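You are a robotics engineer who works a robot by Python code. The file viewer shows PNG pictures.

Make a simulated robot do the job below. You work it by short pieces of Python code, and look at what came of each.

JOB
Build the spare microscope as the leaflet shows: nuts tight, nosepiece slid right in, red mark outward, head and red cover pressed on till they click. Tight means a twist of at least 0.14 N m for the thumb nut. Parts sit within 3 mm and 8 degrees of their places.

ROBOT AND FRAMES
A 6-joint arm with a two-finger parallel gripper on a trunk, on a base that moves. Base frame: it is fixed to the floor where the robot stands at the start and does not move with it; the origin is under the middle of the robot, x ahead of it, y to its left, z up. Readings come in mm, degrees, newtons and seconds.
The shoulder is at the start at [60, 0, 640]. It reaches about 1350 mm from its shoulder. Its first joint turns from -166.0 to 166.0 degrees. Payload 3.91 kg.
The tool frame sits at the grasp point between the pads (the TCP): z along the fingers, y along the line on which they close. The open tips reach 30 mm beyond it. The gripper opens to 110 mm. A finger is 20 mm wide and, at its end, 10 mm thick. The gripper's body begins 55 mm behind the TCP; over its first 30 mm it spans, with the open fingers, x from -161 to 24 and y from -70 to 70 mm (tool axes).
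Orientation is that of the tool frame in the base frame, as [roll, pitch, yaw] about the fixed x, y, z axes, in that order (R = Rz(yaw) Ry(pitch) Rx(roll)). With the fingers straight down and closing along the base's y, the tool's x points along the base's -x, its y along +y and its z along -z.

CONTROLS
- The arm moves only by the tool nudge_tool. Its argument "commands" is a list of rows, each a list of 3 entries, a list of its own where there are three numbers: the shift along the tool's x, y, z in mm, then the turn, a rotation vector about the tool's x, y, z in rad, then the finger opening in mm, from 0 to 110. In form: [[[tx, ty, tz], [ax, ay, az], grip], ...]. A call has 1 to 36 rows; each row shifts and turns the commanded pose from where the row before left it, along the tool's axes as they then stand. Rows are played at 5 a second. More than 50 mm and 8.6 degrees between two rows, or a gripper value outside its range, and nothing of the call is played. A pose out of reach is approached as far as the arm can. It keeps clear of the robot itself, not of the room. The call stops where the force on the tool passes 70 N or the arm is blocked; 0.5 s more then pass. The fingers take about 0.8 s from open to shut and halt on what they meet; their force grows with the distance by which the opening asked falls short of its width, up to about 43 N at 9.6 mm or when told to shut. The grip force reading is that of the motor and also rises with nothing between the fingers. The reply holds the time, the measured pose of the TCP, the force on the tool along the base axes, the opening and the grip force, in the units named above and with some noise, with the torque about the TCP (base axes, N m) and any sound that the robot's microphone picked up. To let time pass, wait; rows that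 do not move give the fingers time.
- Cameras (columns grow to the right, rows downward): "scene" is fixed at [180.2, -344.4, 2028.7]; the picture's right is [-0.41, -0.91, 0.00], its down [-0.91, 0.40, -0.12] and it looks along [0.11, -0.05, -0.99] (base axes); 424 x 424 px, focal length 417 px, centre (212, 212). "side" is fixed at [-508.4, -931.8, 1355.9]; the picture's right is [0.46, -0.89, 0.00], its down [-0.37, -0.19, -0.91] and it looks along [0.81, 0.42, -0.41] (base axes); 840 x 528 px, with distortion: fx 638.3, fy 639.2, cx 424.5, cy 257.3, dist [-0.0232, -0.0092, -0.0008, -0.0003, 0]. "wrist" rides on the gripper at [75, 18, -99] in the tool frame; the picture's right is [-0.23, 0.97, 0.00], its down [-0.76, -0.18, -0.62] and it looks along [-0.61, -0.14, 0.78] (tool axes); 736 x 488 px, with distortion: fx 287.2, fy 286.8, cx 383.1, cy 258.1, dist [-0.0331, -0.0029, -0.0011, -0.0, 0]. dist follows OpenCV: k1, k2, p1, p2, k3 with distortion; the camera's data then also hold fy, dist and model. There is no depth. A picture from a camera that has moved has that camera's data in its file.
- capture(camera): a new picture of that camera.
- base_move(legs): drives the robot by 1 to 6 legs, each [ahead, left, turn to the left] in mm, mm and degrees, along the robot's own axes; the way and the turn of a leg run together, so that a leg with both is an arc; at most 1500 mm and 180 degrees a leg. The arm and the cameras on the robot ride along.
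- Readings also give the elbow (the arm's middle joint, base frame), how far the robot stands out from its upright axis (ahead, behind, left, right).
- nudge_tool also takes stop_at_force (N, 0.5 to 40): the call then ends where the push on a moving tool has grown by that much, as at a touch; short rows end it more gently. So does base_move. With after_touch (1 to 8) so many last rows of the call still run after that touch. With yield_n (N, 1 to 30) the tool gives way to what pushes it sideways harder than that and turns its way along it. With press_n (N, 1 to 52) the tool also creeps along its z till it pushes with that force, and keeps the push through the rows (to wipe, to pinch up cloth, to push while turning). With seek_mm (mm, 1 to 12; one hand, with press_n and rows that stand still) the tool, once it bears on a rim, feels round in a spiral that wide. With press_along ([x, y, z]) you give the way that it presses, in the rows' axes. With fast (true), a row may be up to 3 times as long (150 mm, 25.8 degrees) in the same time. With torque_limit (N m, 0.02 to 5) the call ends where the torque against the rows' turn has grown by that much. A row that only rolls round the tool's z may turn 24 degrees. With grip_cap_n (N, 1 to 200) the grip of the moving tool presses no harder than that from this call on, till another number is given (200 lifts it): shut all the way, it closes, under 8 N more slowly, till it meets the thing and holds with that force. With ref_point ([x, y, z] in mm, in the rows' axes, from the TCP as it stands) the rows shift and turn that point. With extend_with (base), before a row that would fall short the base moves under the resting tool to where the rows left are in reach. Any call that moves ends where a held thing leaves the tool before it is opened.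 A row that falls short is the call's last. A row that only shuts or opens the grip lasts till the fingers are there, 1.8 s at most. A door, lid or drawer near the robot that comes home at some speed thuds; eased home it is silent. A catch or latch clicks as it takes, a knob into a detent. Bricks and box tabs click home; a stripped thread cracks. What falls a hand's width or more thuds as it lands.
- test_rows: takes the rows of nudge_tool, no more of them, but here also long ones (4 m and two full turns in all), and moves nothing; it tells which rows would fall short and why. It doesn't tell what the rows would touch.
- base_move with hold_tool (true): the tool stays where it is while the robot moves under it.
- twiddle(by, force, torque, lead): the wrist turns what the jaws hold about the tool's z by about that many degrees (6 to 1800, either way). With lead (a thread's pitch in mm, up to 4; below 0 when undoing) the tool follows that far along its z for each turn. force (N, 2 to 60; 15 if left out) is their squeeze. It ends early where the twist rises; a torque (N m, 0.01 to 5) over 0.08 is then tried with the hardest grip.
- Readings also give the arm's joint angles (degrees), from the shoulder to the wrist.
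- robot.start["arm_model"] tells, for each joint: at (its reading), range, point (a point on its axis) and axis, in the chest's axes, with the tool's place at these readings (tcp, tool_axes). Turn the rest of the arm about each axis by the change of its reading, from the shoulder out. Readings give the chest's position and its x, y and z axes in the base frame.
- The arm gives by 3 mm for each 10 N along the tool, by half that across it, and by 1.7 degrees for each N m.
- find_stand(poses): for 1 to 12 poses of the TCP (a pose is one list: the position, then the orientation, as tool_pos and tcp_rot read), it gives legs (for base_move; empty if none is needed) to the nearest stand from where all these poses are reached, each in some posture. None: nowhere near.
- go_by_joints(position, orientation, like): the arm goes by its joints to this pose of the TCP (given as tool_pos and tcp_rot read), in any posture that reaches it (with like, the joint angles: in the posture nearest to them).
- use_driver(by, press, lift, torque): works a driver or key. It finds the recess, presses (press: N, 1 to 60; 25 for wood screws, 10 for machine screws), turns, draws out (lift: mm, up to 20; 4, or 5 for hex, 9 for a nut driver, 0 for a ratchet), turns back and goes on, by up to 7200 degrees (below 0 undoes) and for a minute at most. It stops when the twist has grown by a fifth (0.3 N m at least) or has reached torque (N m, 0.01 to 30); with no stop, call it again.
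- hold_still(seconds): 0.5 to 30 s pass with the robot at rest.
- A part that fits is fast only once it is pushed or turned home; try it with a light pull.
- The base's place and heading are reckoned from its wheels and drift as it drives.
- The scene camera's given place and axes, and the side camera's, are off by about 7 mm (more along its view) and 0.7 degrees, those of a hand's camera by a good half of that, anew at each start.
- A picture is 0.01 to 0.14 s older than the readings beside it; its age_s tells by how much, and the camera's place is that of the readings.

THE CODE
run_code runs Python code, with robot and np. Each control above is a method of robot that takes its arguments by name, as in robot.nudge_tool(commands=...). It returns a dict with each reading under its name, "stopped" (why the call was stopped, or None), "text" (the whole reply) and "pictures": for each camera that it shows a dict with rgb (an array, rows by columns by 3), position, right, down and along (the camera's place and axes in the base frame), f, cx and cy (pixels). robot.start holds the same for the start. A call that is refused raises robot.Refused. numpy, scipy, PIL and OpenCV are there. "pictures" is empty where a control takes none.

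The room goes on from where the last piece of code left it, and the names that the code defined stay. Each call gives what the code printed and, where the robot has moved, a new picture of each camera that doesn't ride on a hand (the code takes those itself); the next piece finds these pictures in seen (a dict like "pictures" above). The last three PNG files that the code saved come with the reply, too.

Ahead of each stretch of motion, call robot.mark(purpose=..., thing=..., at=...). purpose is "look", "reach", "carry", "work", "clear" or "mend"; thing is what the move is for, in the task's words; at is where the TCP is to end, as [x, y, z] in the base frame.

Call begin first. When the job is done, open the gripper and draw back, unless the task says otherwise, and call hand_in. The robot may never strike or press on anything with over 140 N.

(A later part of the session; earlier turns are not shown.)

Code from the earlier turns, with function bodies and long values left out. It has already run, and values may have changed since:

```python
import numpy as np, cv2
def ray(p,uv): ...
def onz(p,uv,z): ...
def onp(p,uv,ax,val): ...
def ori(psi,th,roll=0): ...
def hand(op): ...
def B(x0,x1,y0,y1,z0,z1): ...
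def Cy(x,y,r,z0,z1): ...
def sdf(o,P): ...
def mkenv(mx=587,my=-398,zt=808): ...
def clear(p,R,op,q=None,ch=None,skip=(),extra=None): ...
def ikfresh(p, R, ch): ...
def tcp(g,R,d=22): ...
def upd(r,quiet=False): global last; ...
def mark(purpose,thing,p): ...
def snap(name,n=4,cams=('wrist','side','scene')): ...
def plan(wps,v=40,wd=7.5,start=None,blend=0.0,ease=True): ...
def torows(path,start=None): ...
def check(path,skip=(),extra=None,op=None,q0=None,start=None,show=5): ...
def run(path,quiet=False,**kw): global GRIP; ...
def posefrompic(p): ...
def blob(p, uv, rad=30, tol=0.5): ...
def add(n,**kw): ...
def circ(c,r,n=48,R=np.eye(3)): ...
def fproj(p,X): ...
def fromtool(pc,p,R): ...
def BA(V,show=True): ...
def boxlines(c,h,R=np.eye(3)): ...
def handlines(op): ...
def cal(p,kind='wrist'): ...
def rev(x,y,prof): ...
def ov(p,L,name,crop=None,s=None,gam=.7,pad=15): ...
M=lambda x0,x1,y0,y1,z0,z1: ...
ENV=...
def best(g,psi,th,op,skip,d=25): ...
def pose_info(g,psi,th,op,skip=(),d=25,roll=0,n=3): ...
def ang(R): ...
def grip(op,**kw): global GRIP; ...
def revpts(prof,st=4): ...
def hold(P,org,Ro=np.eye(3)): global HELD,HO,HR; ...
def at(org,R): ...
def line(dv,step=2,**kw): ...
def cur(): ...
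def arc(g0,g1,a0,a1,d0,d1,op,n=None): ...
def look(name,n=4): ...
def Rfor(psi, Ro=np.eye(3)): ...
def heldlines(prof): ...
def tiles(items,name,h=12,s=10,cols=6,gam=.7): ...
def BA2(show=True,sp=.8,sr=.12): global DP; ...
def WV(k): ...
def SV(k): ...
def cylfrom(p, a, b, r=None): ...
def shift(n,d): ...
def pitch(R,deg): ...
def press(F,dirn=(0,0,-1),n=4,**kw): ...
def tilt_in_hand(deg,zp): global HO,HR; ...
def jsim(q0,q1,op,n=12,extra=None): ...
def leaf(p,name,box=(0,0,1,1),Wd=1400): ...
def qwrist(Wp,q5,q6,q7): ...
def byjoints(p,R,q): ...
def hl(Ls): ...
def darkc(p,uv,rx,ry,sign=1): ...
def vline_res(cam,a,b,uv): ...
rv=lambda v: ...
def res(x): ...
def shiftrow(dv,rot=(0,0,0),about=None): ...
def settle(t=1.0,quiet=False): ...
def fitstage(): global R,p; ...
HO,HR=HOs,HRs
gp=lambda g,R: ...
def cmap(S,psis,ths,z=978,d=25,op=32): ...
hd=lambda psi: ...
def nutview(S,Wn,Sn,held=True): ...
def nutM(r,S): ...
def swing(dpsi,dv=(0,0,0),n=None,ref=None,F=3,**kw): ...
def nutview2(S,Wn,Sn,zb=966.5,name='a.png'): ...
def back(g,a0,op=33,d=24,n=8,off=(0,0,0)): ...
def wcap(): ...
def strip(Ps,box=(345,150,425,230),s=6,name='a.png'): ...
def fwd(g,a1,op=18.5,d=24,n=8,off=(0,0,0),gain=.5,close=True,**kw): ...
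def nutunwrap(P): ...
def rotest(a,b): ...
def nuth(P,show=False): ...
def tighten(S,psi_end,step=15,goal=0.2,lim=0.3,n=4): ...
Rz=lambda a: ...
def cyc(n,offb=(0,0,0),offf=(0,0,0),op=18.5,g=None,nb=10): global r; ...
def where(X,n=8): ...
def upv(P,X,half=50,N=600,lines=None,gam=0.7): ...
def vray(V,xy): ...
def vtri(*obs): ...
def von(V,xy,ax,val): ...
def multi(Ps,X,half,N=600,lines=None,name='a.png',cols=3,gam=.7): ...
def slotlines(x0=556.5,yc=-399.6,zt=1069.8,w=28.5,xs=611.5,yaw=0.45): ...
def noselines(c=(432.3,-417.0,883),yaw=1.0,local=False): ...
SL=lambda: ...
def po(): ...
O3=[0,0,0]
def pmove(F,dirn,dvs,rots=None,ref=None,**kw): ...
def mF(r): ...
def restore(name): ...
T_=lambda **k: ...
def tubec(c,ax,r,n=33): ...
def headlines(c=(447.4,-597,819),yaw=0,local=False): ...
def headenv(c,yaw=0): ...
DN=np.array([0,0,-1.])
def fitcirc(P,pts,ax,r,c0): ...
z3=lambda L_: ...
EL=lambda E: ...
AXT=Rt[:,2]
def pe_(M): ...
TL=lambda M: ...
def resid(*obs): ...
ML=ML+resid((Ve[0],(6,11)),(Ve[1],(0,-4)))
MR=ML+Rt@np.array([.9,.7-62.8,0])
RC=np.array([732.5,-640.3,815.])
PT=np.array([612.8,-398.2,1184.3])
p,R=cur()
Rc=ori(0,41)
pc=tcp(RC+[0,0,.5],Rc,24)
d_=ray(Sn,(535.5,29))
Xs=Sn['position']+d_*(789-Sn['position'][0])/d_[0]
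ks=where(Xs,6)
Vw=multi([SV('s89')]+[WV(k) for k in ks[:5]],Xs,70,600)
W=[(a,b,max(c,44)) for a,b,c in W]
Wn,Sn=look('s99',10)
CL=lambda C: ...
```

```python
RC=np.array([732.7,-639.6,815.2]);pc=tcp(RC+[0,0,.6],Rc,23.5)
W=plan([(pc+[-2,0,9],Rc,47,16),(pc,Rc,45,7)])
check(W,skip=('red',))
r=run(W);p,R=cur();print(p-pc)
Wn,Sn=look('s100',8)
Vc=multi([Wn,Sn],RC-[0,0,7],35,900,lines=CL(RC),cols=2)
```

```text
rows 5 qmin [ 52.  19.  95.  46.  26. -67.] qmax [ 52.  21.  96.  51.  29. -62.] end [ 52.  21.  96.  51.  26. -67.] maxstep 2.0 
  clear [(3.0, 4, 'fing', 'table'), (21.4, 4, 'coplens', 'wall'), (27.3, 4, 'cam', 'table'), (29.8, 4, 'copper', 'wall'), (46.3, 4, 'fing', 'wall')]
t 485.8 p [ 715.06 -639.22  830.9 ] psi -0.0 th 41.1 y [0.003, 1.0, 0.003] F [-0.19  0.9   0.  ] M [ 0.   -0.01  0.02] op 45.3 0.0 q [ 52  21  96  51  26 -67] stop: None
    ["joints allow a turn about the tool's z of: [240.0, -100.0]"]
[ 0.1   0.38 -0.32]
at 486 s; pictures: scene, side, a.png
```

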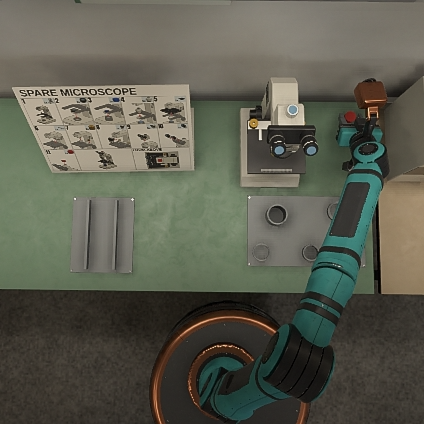

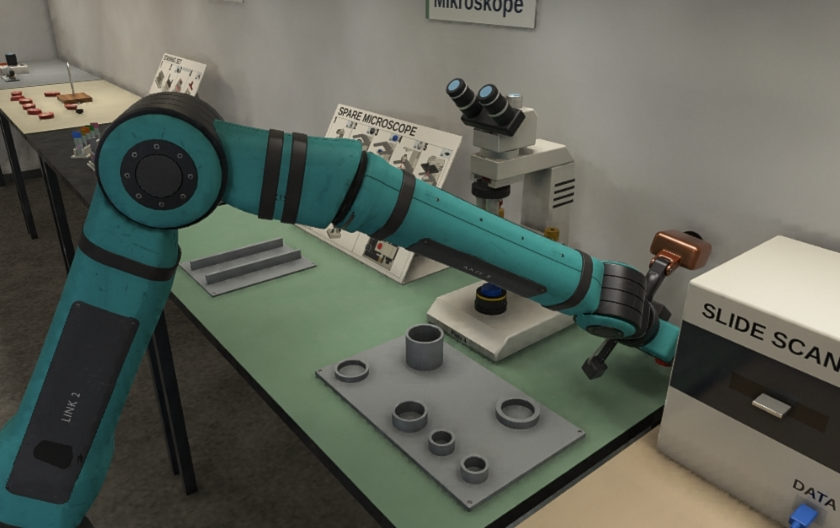

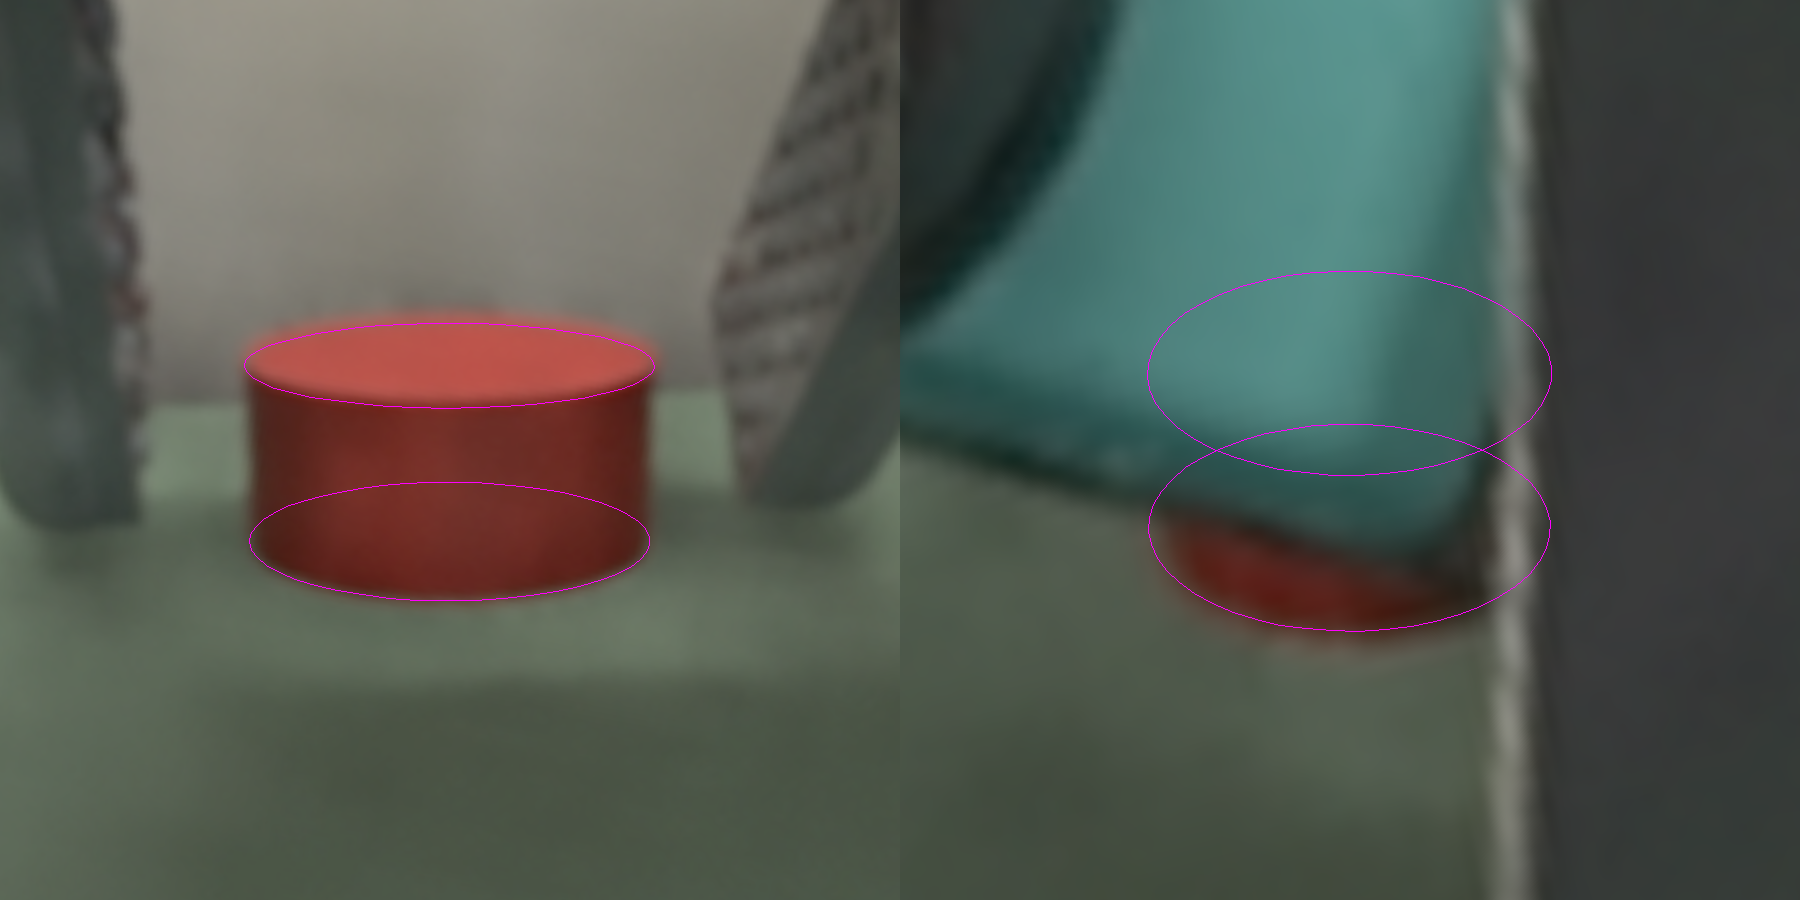

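```python
r=grip(0,grip_cap_n=32);p,R=cur()
CP=[(15.7,0),(15.7,14.3)]
o=RC-[0,0,13.9];o=o-R[:,1]*(R[:,1]@(o-p));hold(revpts(CP),o);del ENV['red']
assert 28<r['opening']<33
a0=ang(R)[0];Rz=lambda a:rv([0,0,a-a0])@HR.T
W=plan([(p+[-12,0,45],R,0,25),(at([660,-600,1100],Rz(3)),Rz(3),0),(at([622,-520,1245],Rz(7)),Rz(7),0),(at(PT+[0,-25,50],Rz(8)),Rz(8),0,40),(at(PT+[0,1,7],Rz(8)),Rz(8),0,18)],v=48,blend=.8)
check(W,extra=HELD,op=31,skip=[('held','table'),('fing','table')],show=8)
```

```text
t 487.2 p [ 714.87 -639.53  831.4 ] psi 0.2 th 40.9 y [0.002, 1.0, 0.006] F [ 0.01  0.22 -0.2 ] M [ 0.   -0.03  0.  ] op 30.8 25.7 q [ 52  21  96  52  26 -67] stop: None
    ['mean force: [-0.1, -0.1, 0.18]', "joints allow a turn about the tool's z of: [240.0, -100.0]"]
held origin in tool [11.08  0.   33.18]
rows 18 qmin [ 38.  -0.  71.  21.  26. -67.] qmax [ 52.  21.  96.  52.  62. -27.] end [ 38.  -0.  82.  21.  53. -27.] maxstep 4.0 
  clear [(7.5, 17, 'held', 'headT'), (10.2, 17, 'fing', 'headT'), (23.3, 0, 'coplens', 'wall'), (26.6, 17, 'held', 'head'), (27.3, 17, 'held', 'bino'), (27.4, 17, 'body', 'epL'), (27.7, 17, 'body', 'epR'), (29.4, 17, 'fing', 'head')]
at 487 s; pictures: scene, side
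```

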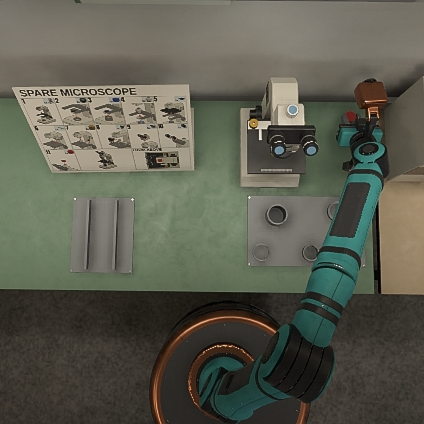

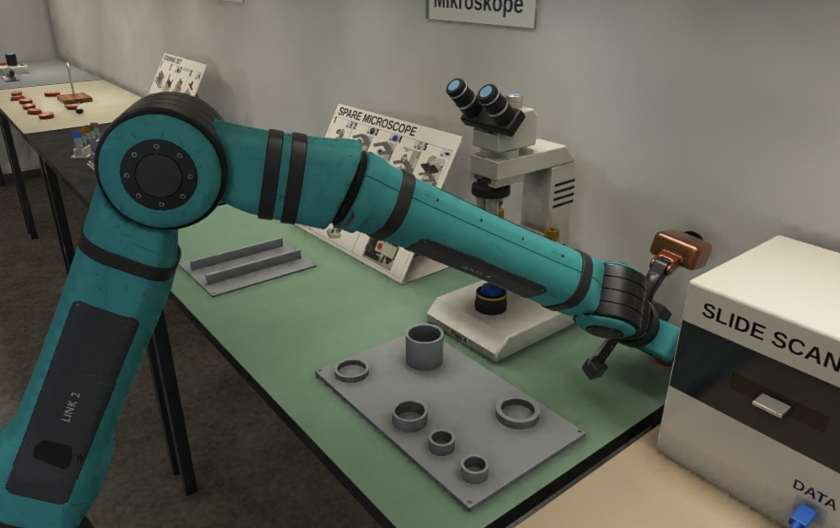

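```python
mark('carry','red cover',at(PT-[0,0,12],Rz(8)))
r=run(W);po()
Wn,Sn=look('s101',12)
PL=lambda:[circ(PT,12),circ(PT-[0,0,19.5],12)]
Vc=multi([Wn,Sn],PT+[0,0,3],32,900,lines=heldlines(CP)+PL(),cols=2)
_=multi([Wn,Sn],PT+[0,0,3],32,900,cols=2,name='b.png',gam=1)
```

```text
t 491.2 p [ 592.64 -398.08 1219.7 ] psi 8.0 th 40.9 y [-0.139, 0.99, 0.001] F [-0.23 -0.22  0.1 ] M [-0.    0.01 -0.01] op 30.9 25.5 q [ 38   0  82  20  53 -27] stop: None
    ["joints allow a turn about the tool's z of: [200.0, -140.0]"]
   held [ 610.29 -395.57 1189.6 ] [-0.26 -0.02  8.1 ]
at 491 s; pictures: scene, side, a.png, b.png
```

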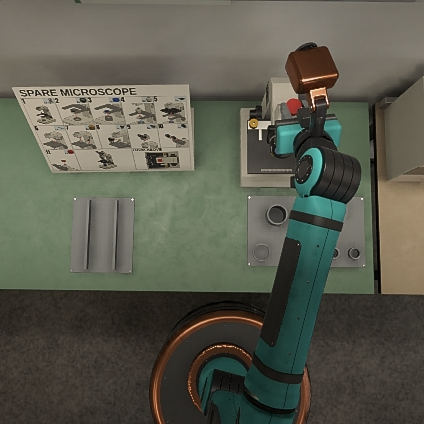

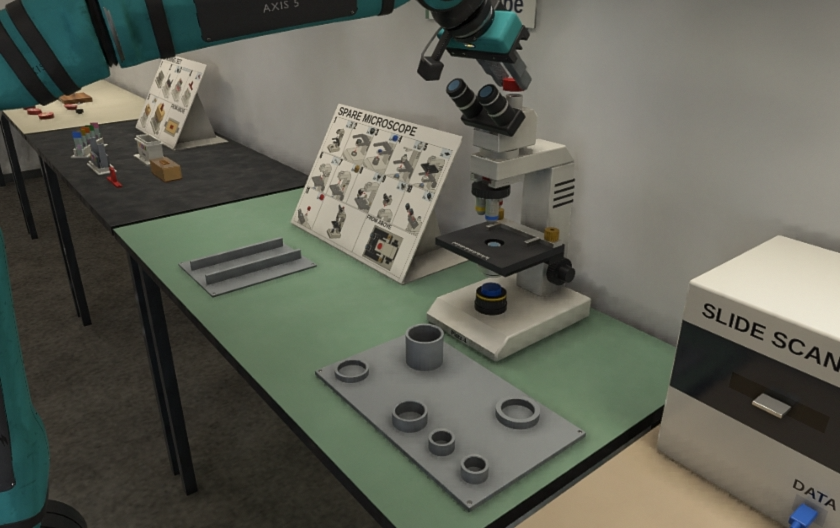

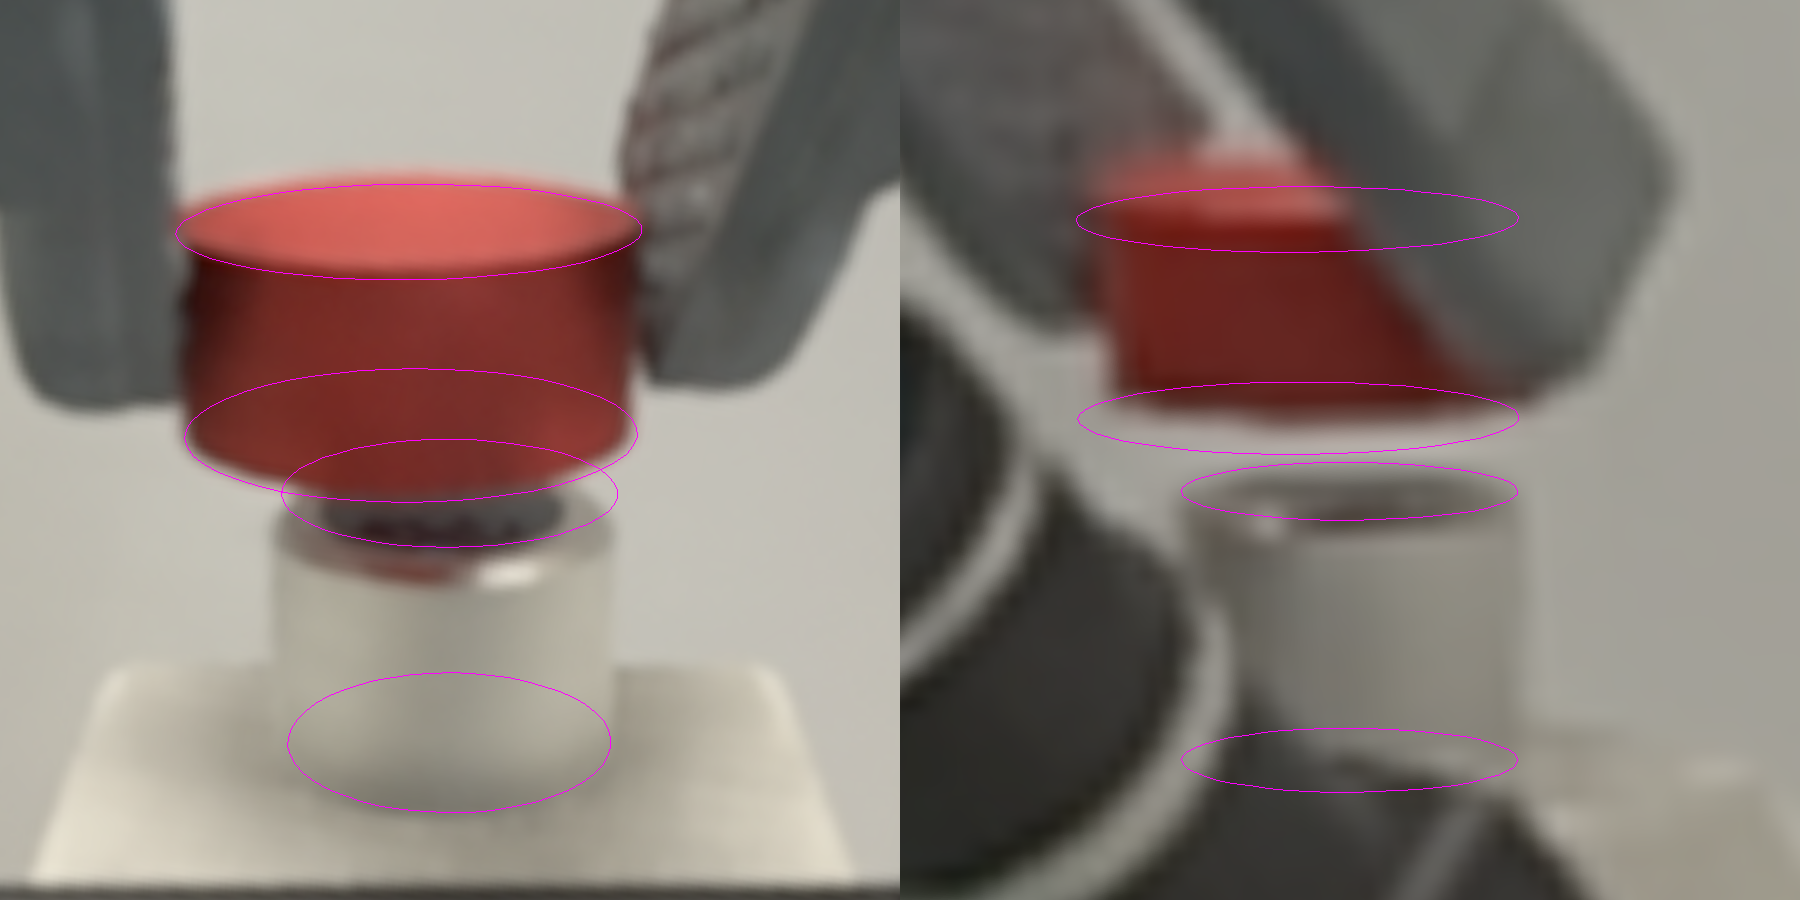

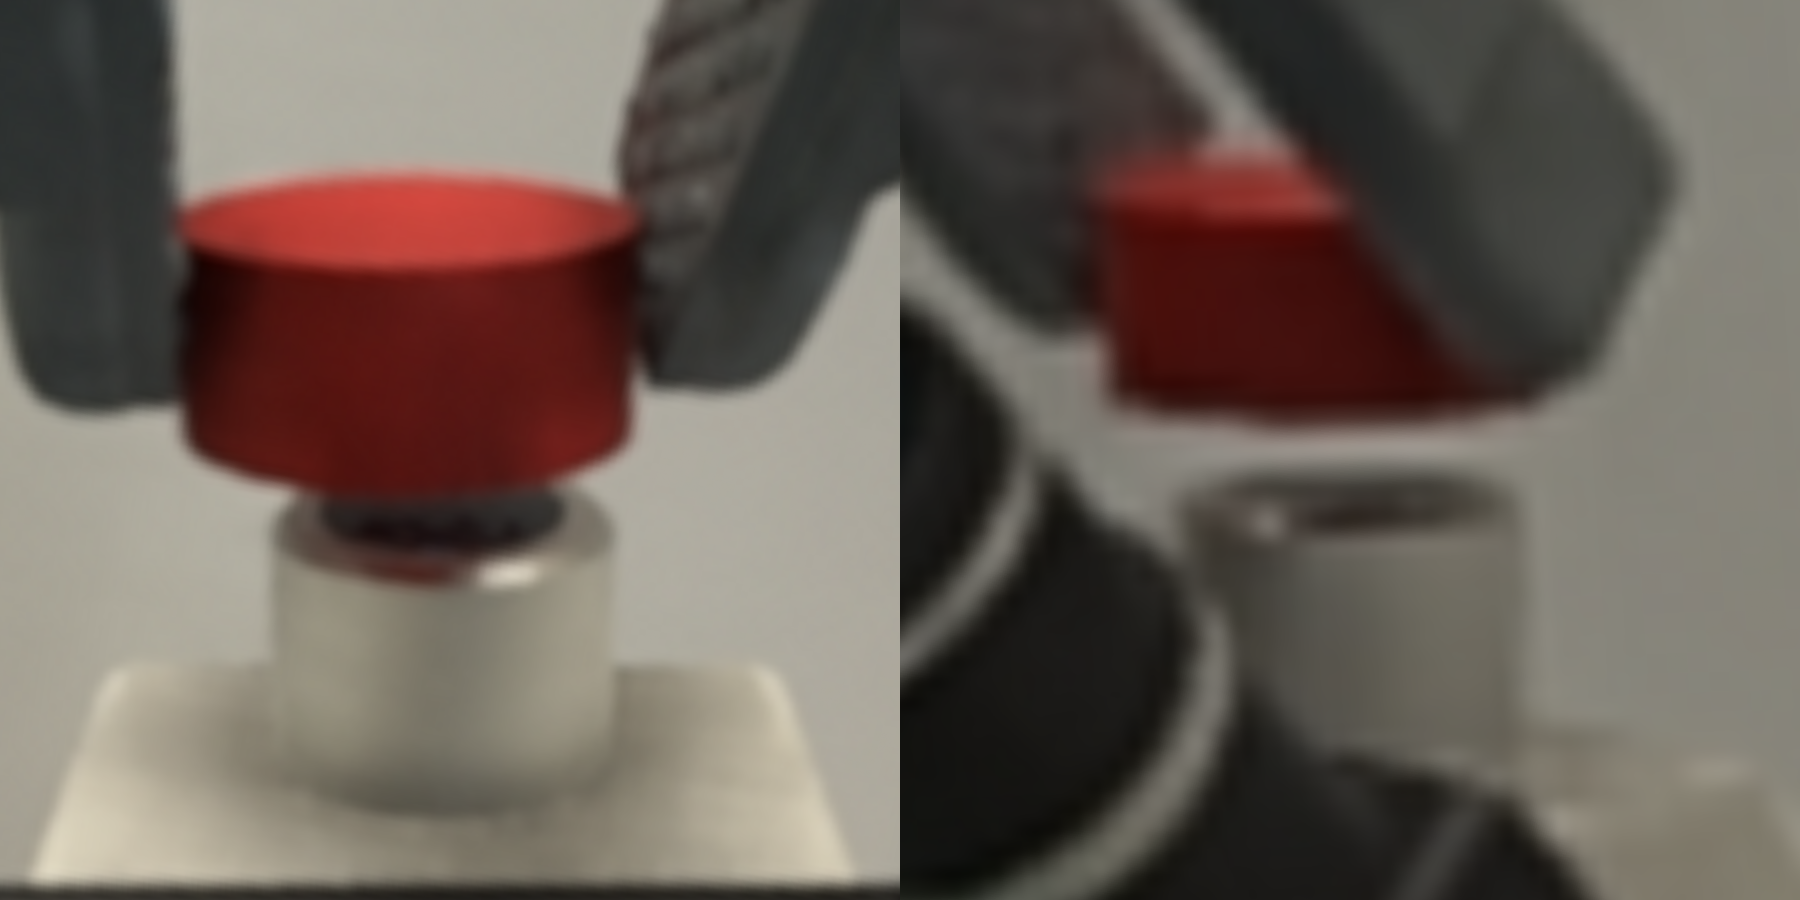

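```python
r=line([0,-1.3,-5.5],2.5);po()
Wn,Sn=look('s102',12)
Vc=multi([Wn,Sn],PT+[0,0,3],32,900,cols=2,gam=.9)
```

```text
t 492.2 p [ 594.37 -398.5  1215.3 ] psi 8.0 th 40.9 y [-0.139, 0.99, 0.001] F [ 0.08 -0.18  0.3 ] M [-0.01  0.02  0.  ] op 30.9 25.4 q [ 38   0  83  20  52 -27] stop: None
    ["joints allow a turn about the tool's z of: [200.0, -140.0]"]
   held [ 612.02 -395.99 1185.2 ] [-0.26 -0.02  8.1 ]
at 492 s; pictures: scene, side, a.png
```

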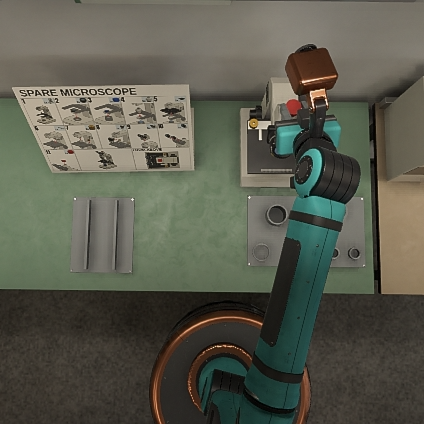

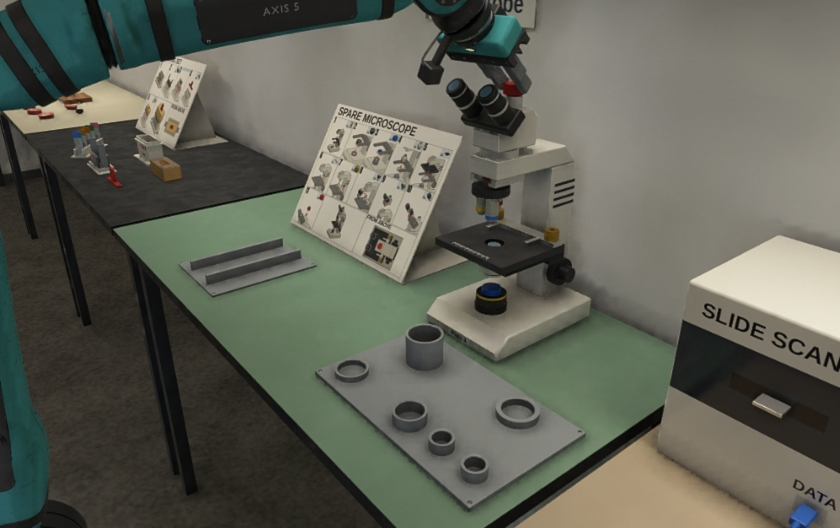

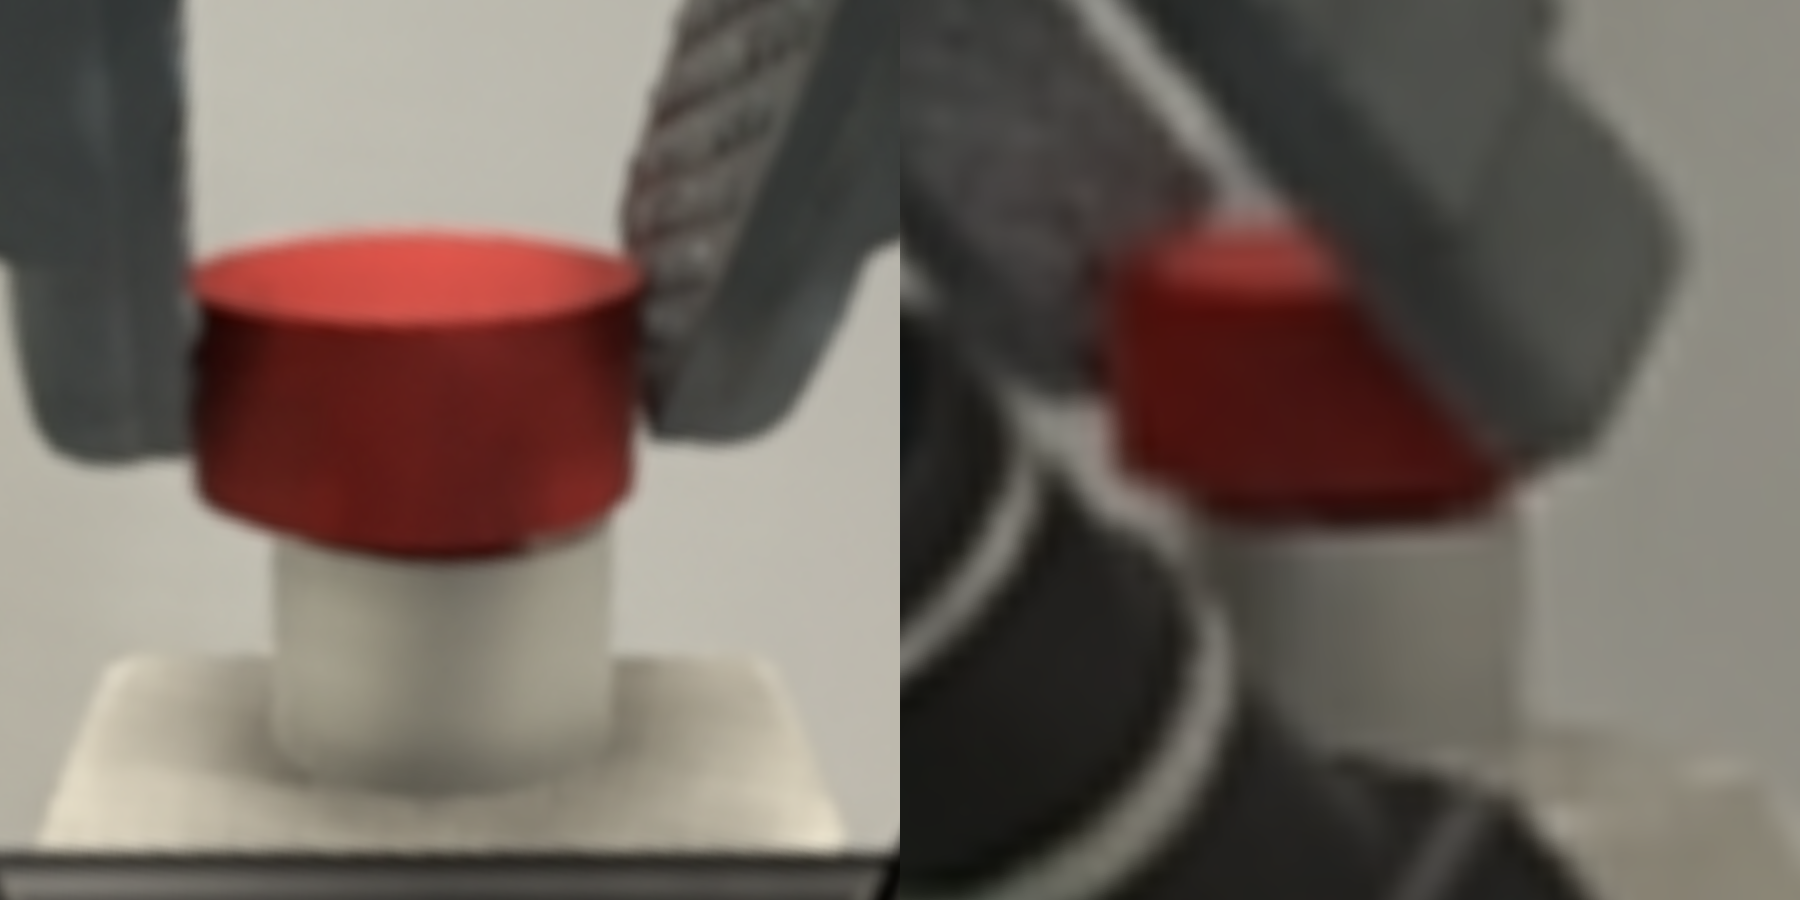

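```python
r=line([0,-1.5,-.8],2.5);po()
Wn,Sn=look('s103',12)
Vc=multi([Wn,Sn],PT+[0,0,3],32,900,cols=2,gam=.9)
```

```text
t 492.7 p [ 593.87 -400.05 1213.8 ] psi 8.0 th 40.9 y [-0.139, 0.99, 0.001] F [ 0.7  -0.34  0.  ] M [-0.01  0.    0.  ] op 30.9 24.9 q [ 38   0  83  21  52 -27] stop: None
    ["joints allow a turn about the tool's z of: [200.0, -140.0]"]
   held [ 611.52 -397.54 1183.7 ] [-0.26 -0.02  8.1 ]
at 493 s; pictures: scene, side, a.png
```

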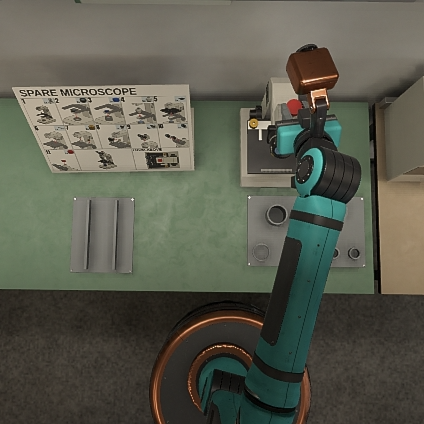

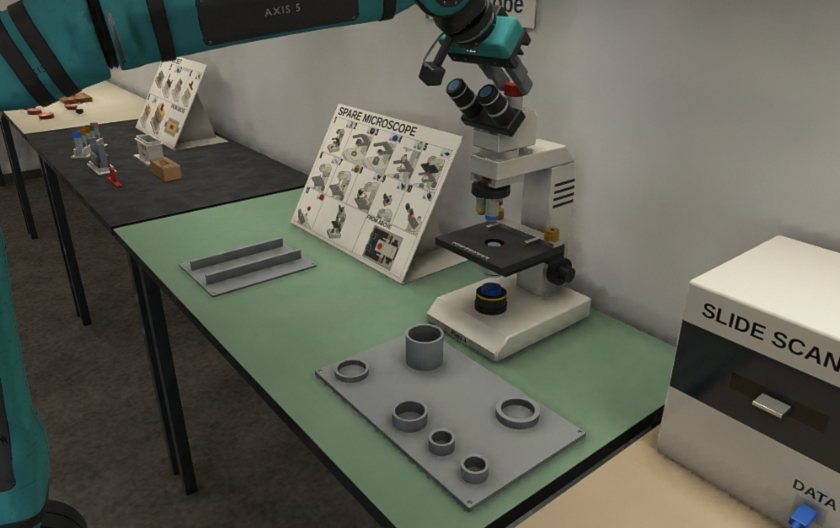

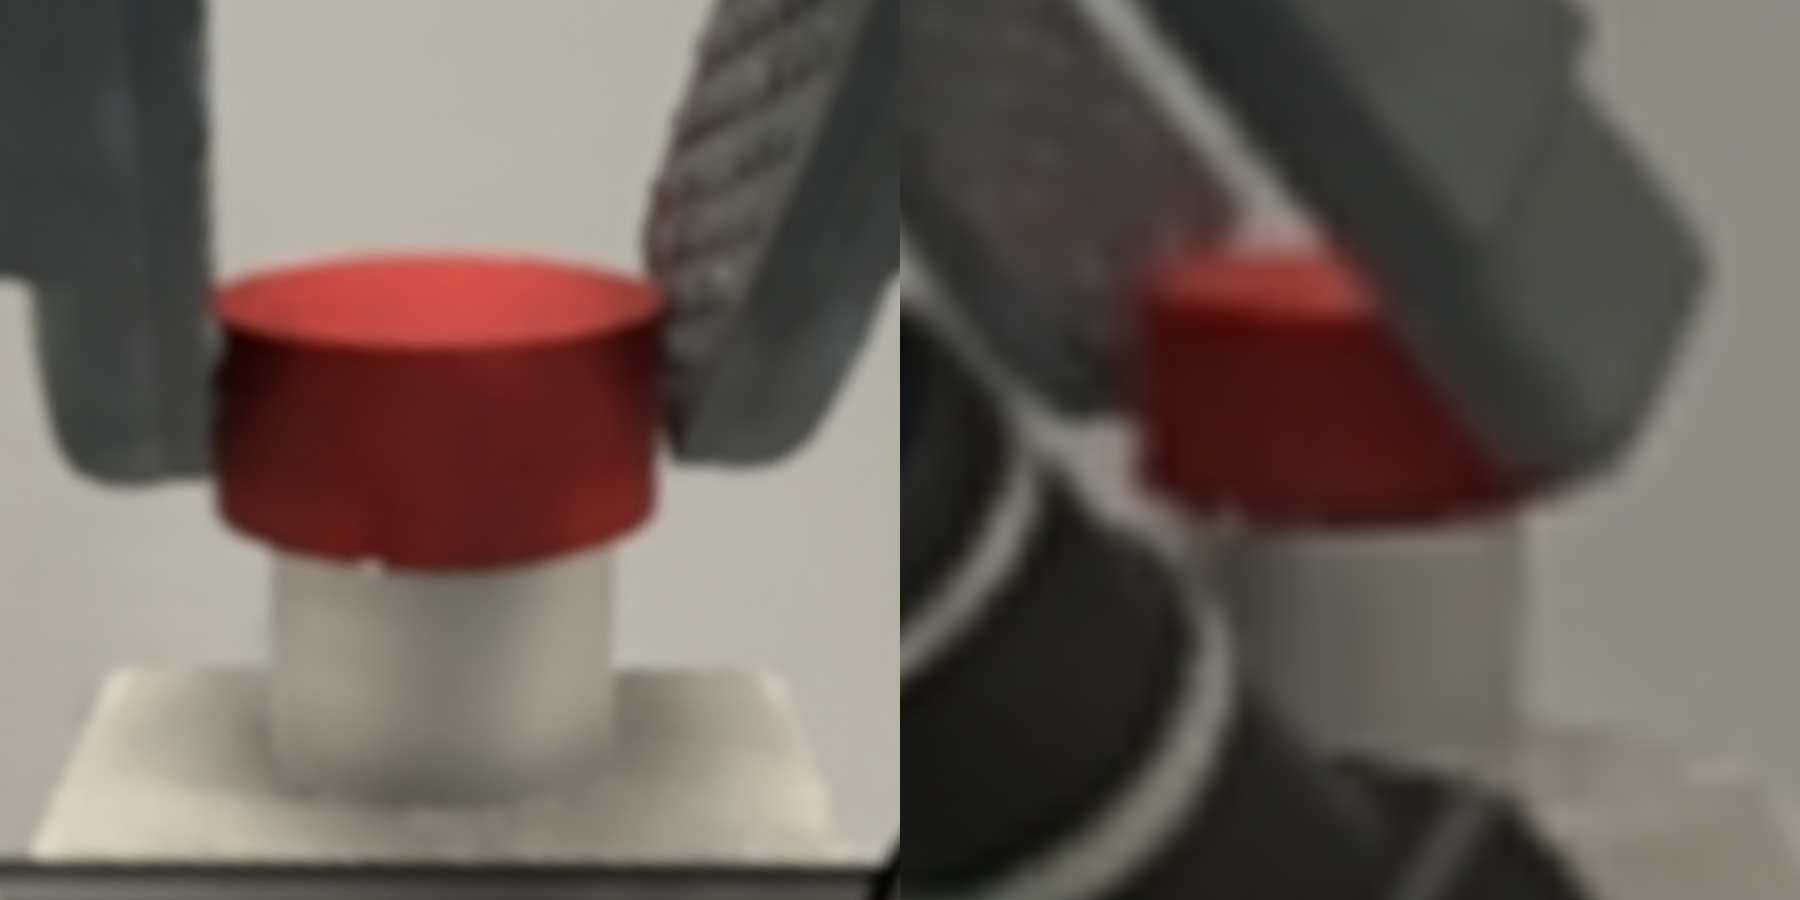

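```python
mark('work','red cover',at(PT-[0,0,12],Rz(8)))
r=pmove(3,DN,[[-.6,-.2,0]]+[O3]*9);po();print(mF(r))
Wn,Sn=look('s104',12)
Vc=multi([Wn,Sn],PT+[0,0,3],32,900,cols=2,gam=.9)
```

```text
t 495.1 p [ 593.12 -400.83 1205.1 ] psi 8.0 th 40.9 y [-0.139, 0.99, 0.001] F [0.73 0.33 1.3 ] M [ 0.04 -0.06 -0.01] op 30.9 25.5 q [ 38  -1  84  21  51 -28] stop: None
    ['mean force: [0.11, -0.26, -0.03]', "joints allow a turn about the tool's z of: [200.0, -140.0]"]
   held [ 610.77 -398.32 1175.  ] [-0.26 -0.02  8.1 ]
[ 0.21 -0.19 -0.03]
at 495 s; pictures: scene, side, a.png
```

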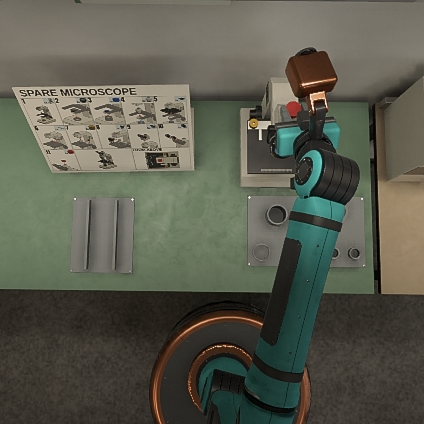

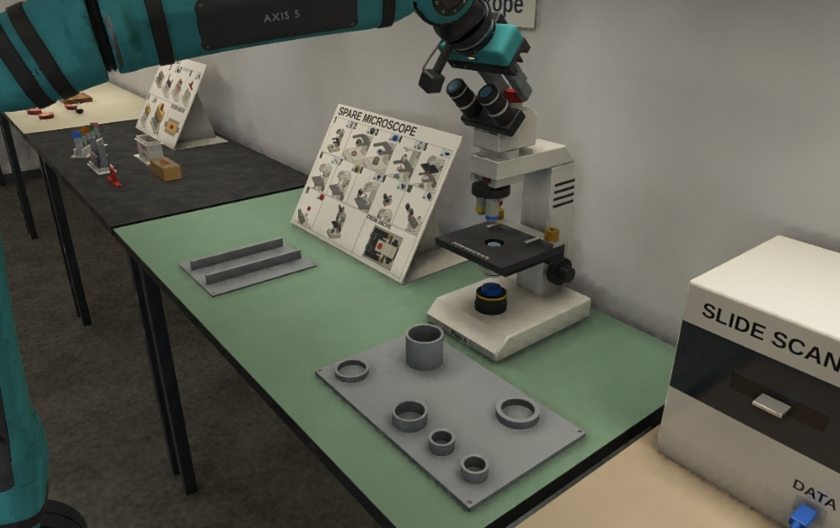

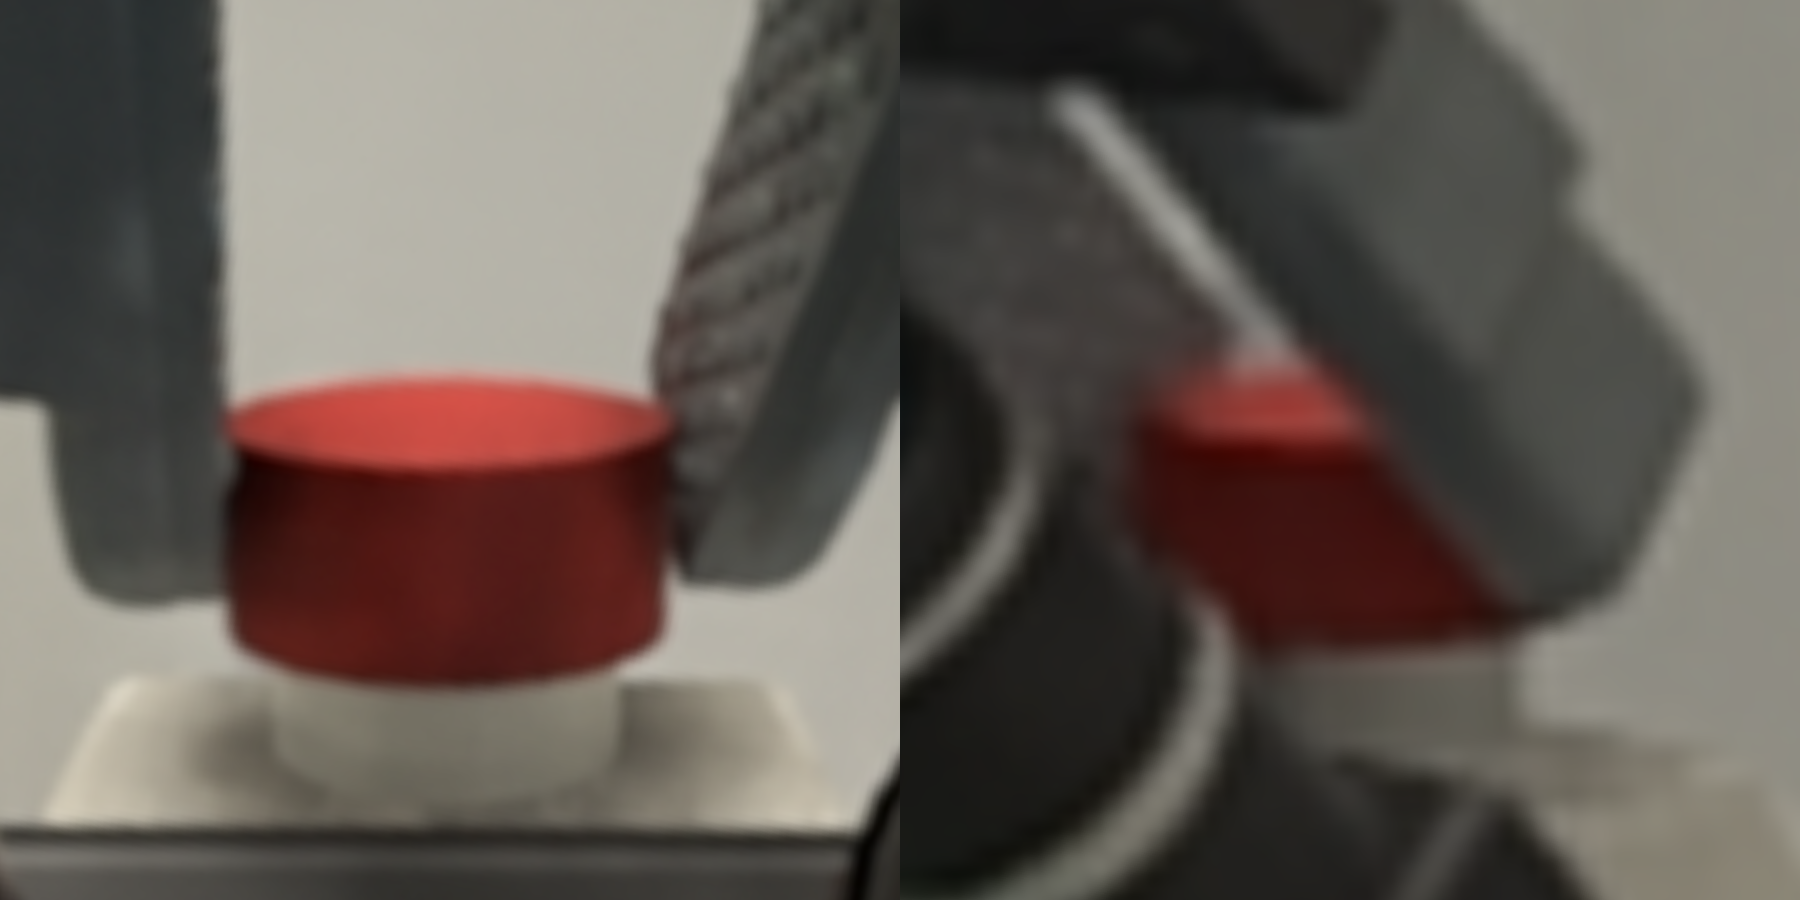

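```python
r=pmove(14,DN,[O3]*10);po();print(mF(r))
Wn,Sn=look('s105',12)
Vc=multi([Wn,Sn],PT+[0,0,3],32,900,cols=2,gam=.9)
```

```text
t 497.3 p [ 593.78 -400.09 1203.2 ] psi 8.0 th 40.2 y [-0.14, 0.99, -0.001] F [ 3.38 -1.87 15.1 ] M [ 0.05 -0.3   0.  ] op 30.8 25.8 q [ 38  -1  85  21  50 -28] stop: None
    ['mean force: [1.69, -1.83, 11.28]', "joints allow a turn about the tool's z of: [200.0, -140.0]", 'heard: snap']
   held [ 611.79 -397.58 1173.32] [-0.34 -0.72  8.14]
[ 2.3  -0.96 11.28]
at 497 s; pictures: scene, side, a.png
```

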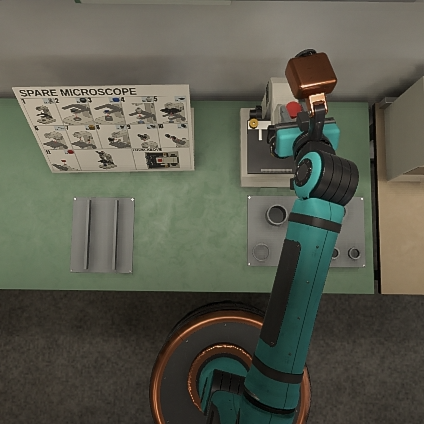

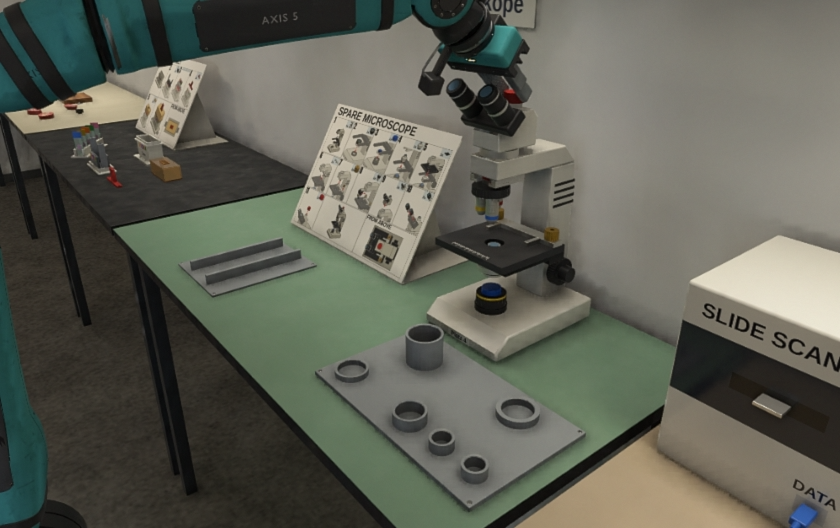

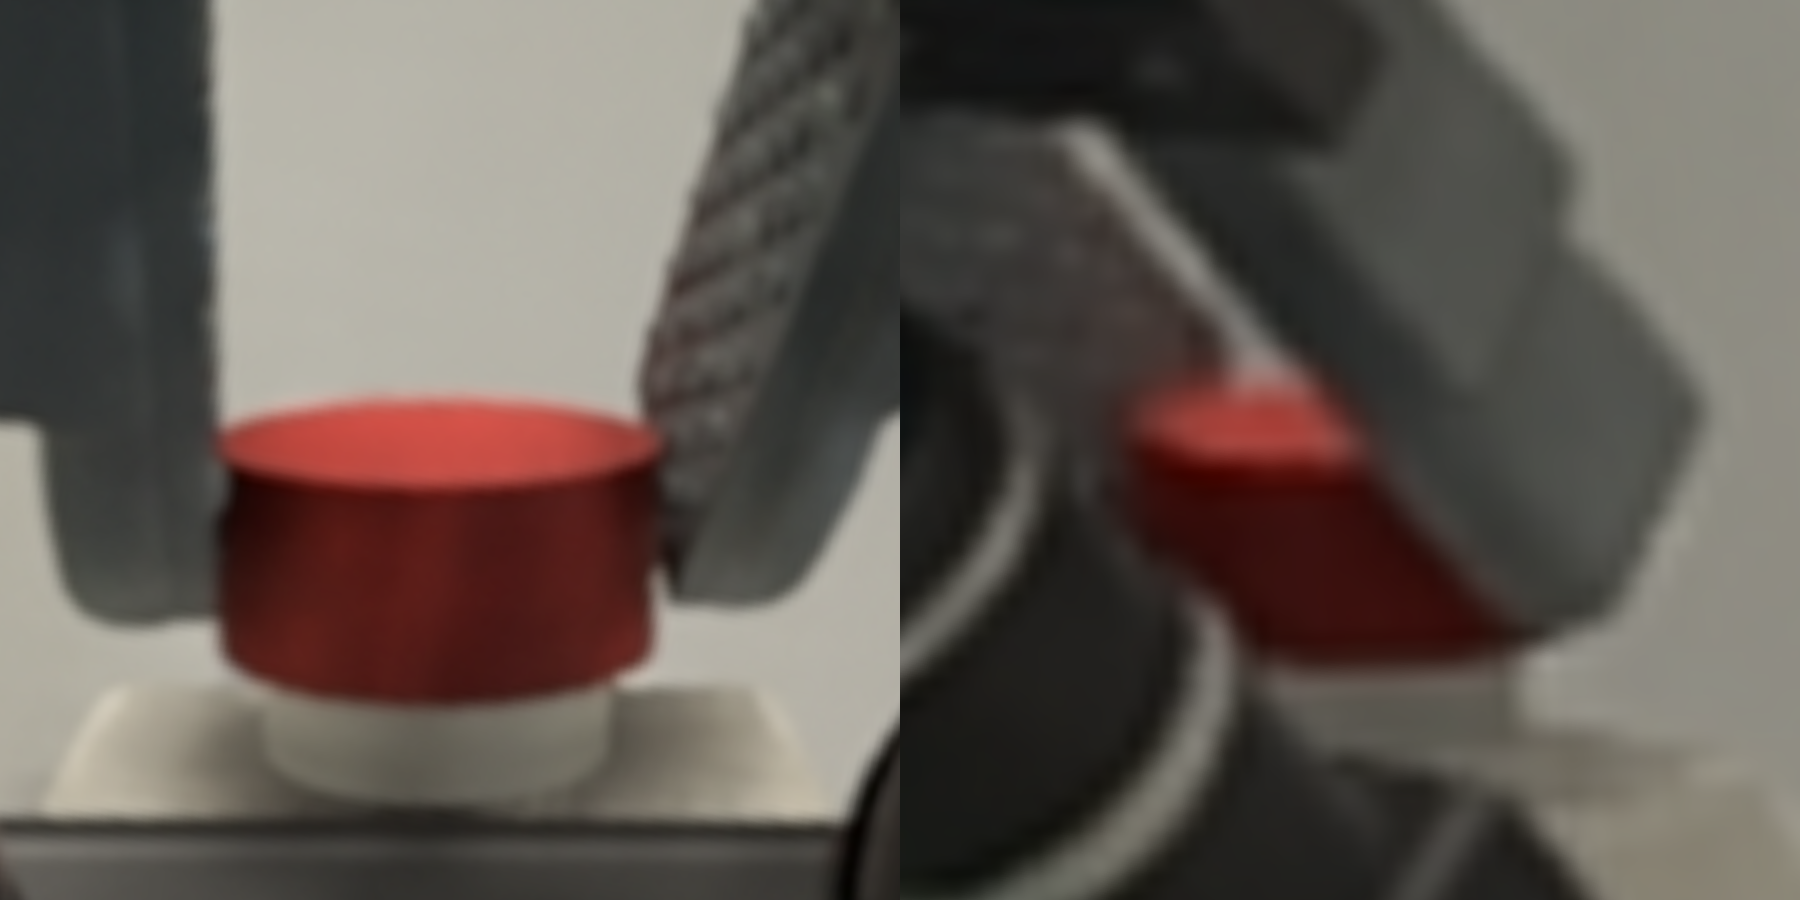

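```python
r=line([0,0,2.6],1.5);po()
r=pmove(1.5,-DN,[O3]*6);po();print(mF(r))
Wn,Sn=look('s106',12)
Vc=multi([Wn,Sn],PT+[0,0,3],32,900,cols=2,gam=.9)
```

```text
t 497.9 p [ 593.74 -400.   1203.1 ] psi 7.8 th 40.2 y [-0.136, 0.991, -0.001] F [ 4.57 -1.1  10.4 ] M [ 0.02 -0.2   0.02] op 30.8 25.3 q [ 38  -1  85  21  50 -28] stop: None
    ["joints allow a turn about the tool's z of: [200.0, -140.0]"]
   held [ 611.76 -397.55 1173.22] [-0.34 -0.72  7.94]
t 499.3 p [ 593.35 -400.83 1207.2 ] psi 7.8 th 40.7 y [-0.136, 0.991, -0.001] F [ 0.72 -1.1  -0.1 ] M [-0.02 -0.01  0.02] op 30.8 24.8 q [ 38  -1  84  21  51 -28] stop: None
    ['mean force: [0.56, -1.26, 0.64]', "joints allow a turn about the tool's z of: [200.0, -140.0]", 'heard: pop']
   held [ 611.11 -398.43 1177.16] [-0.38 -0.23  7.95]
[ 1.03 -0.91  0.64]
at 499 s; pictures: scene, side, a.png
```

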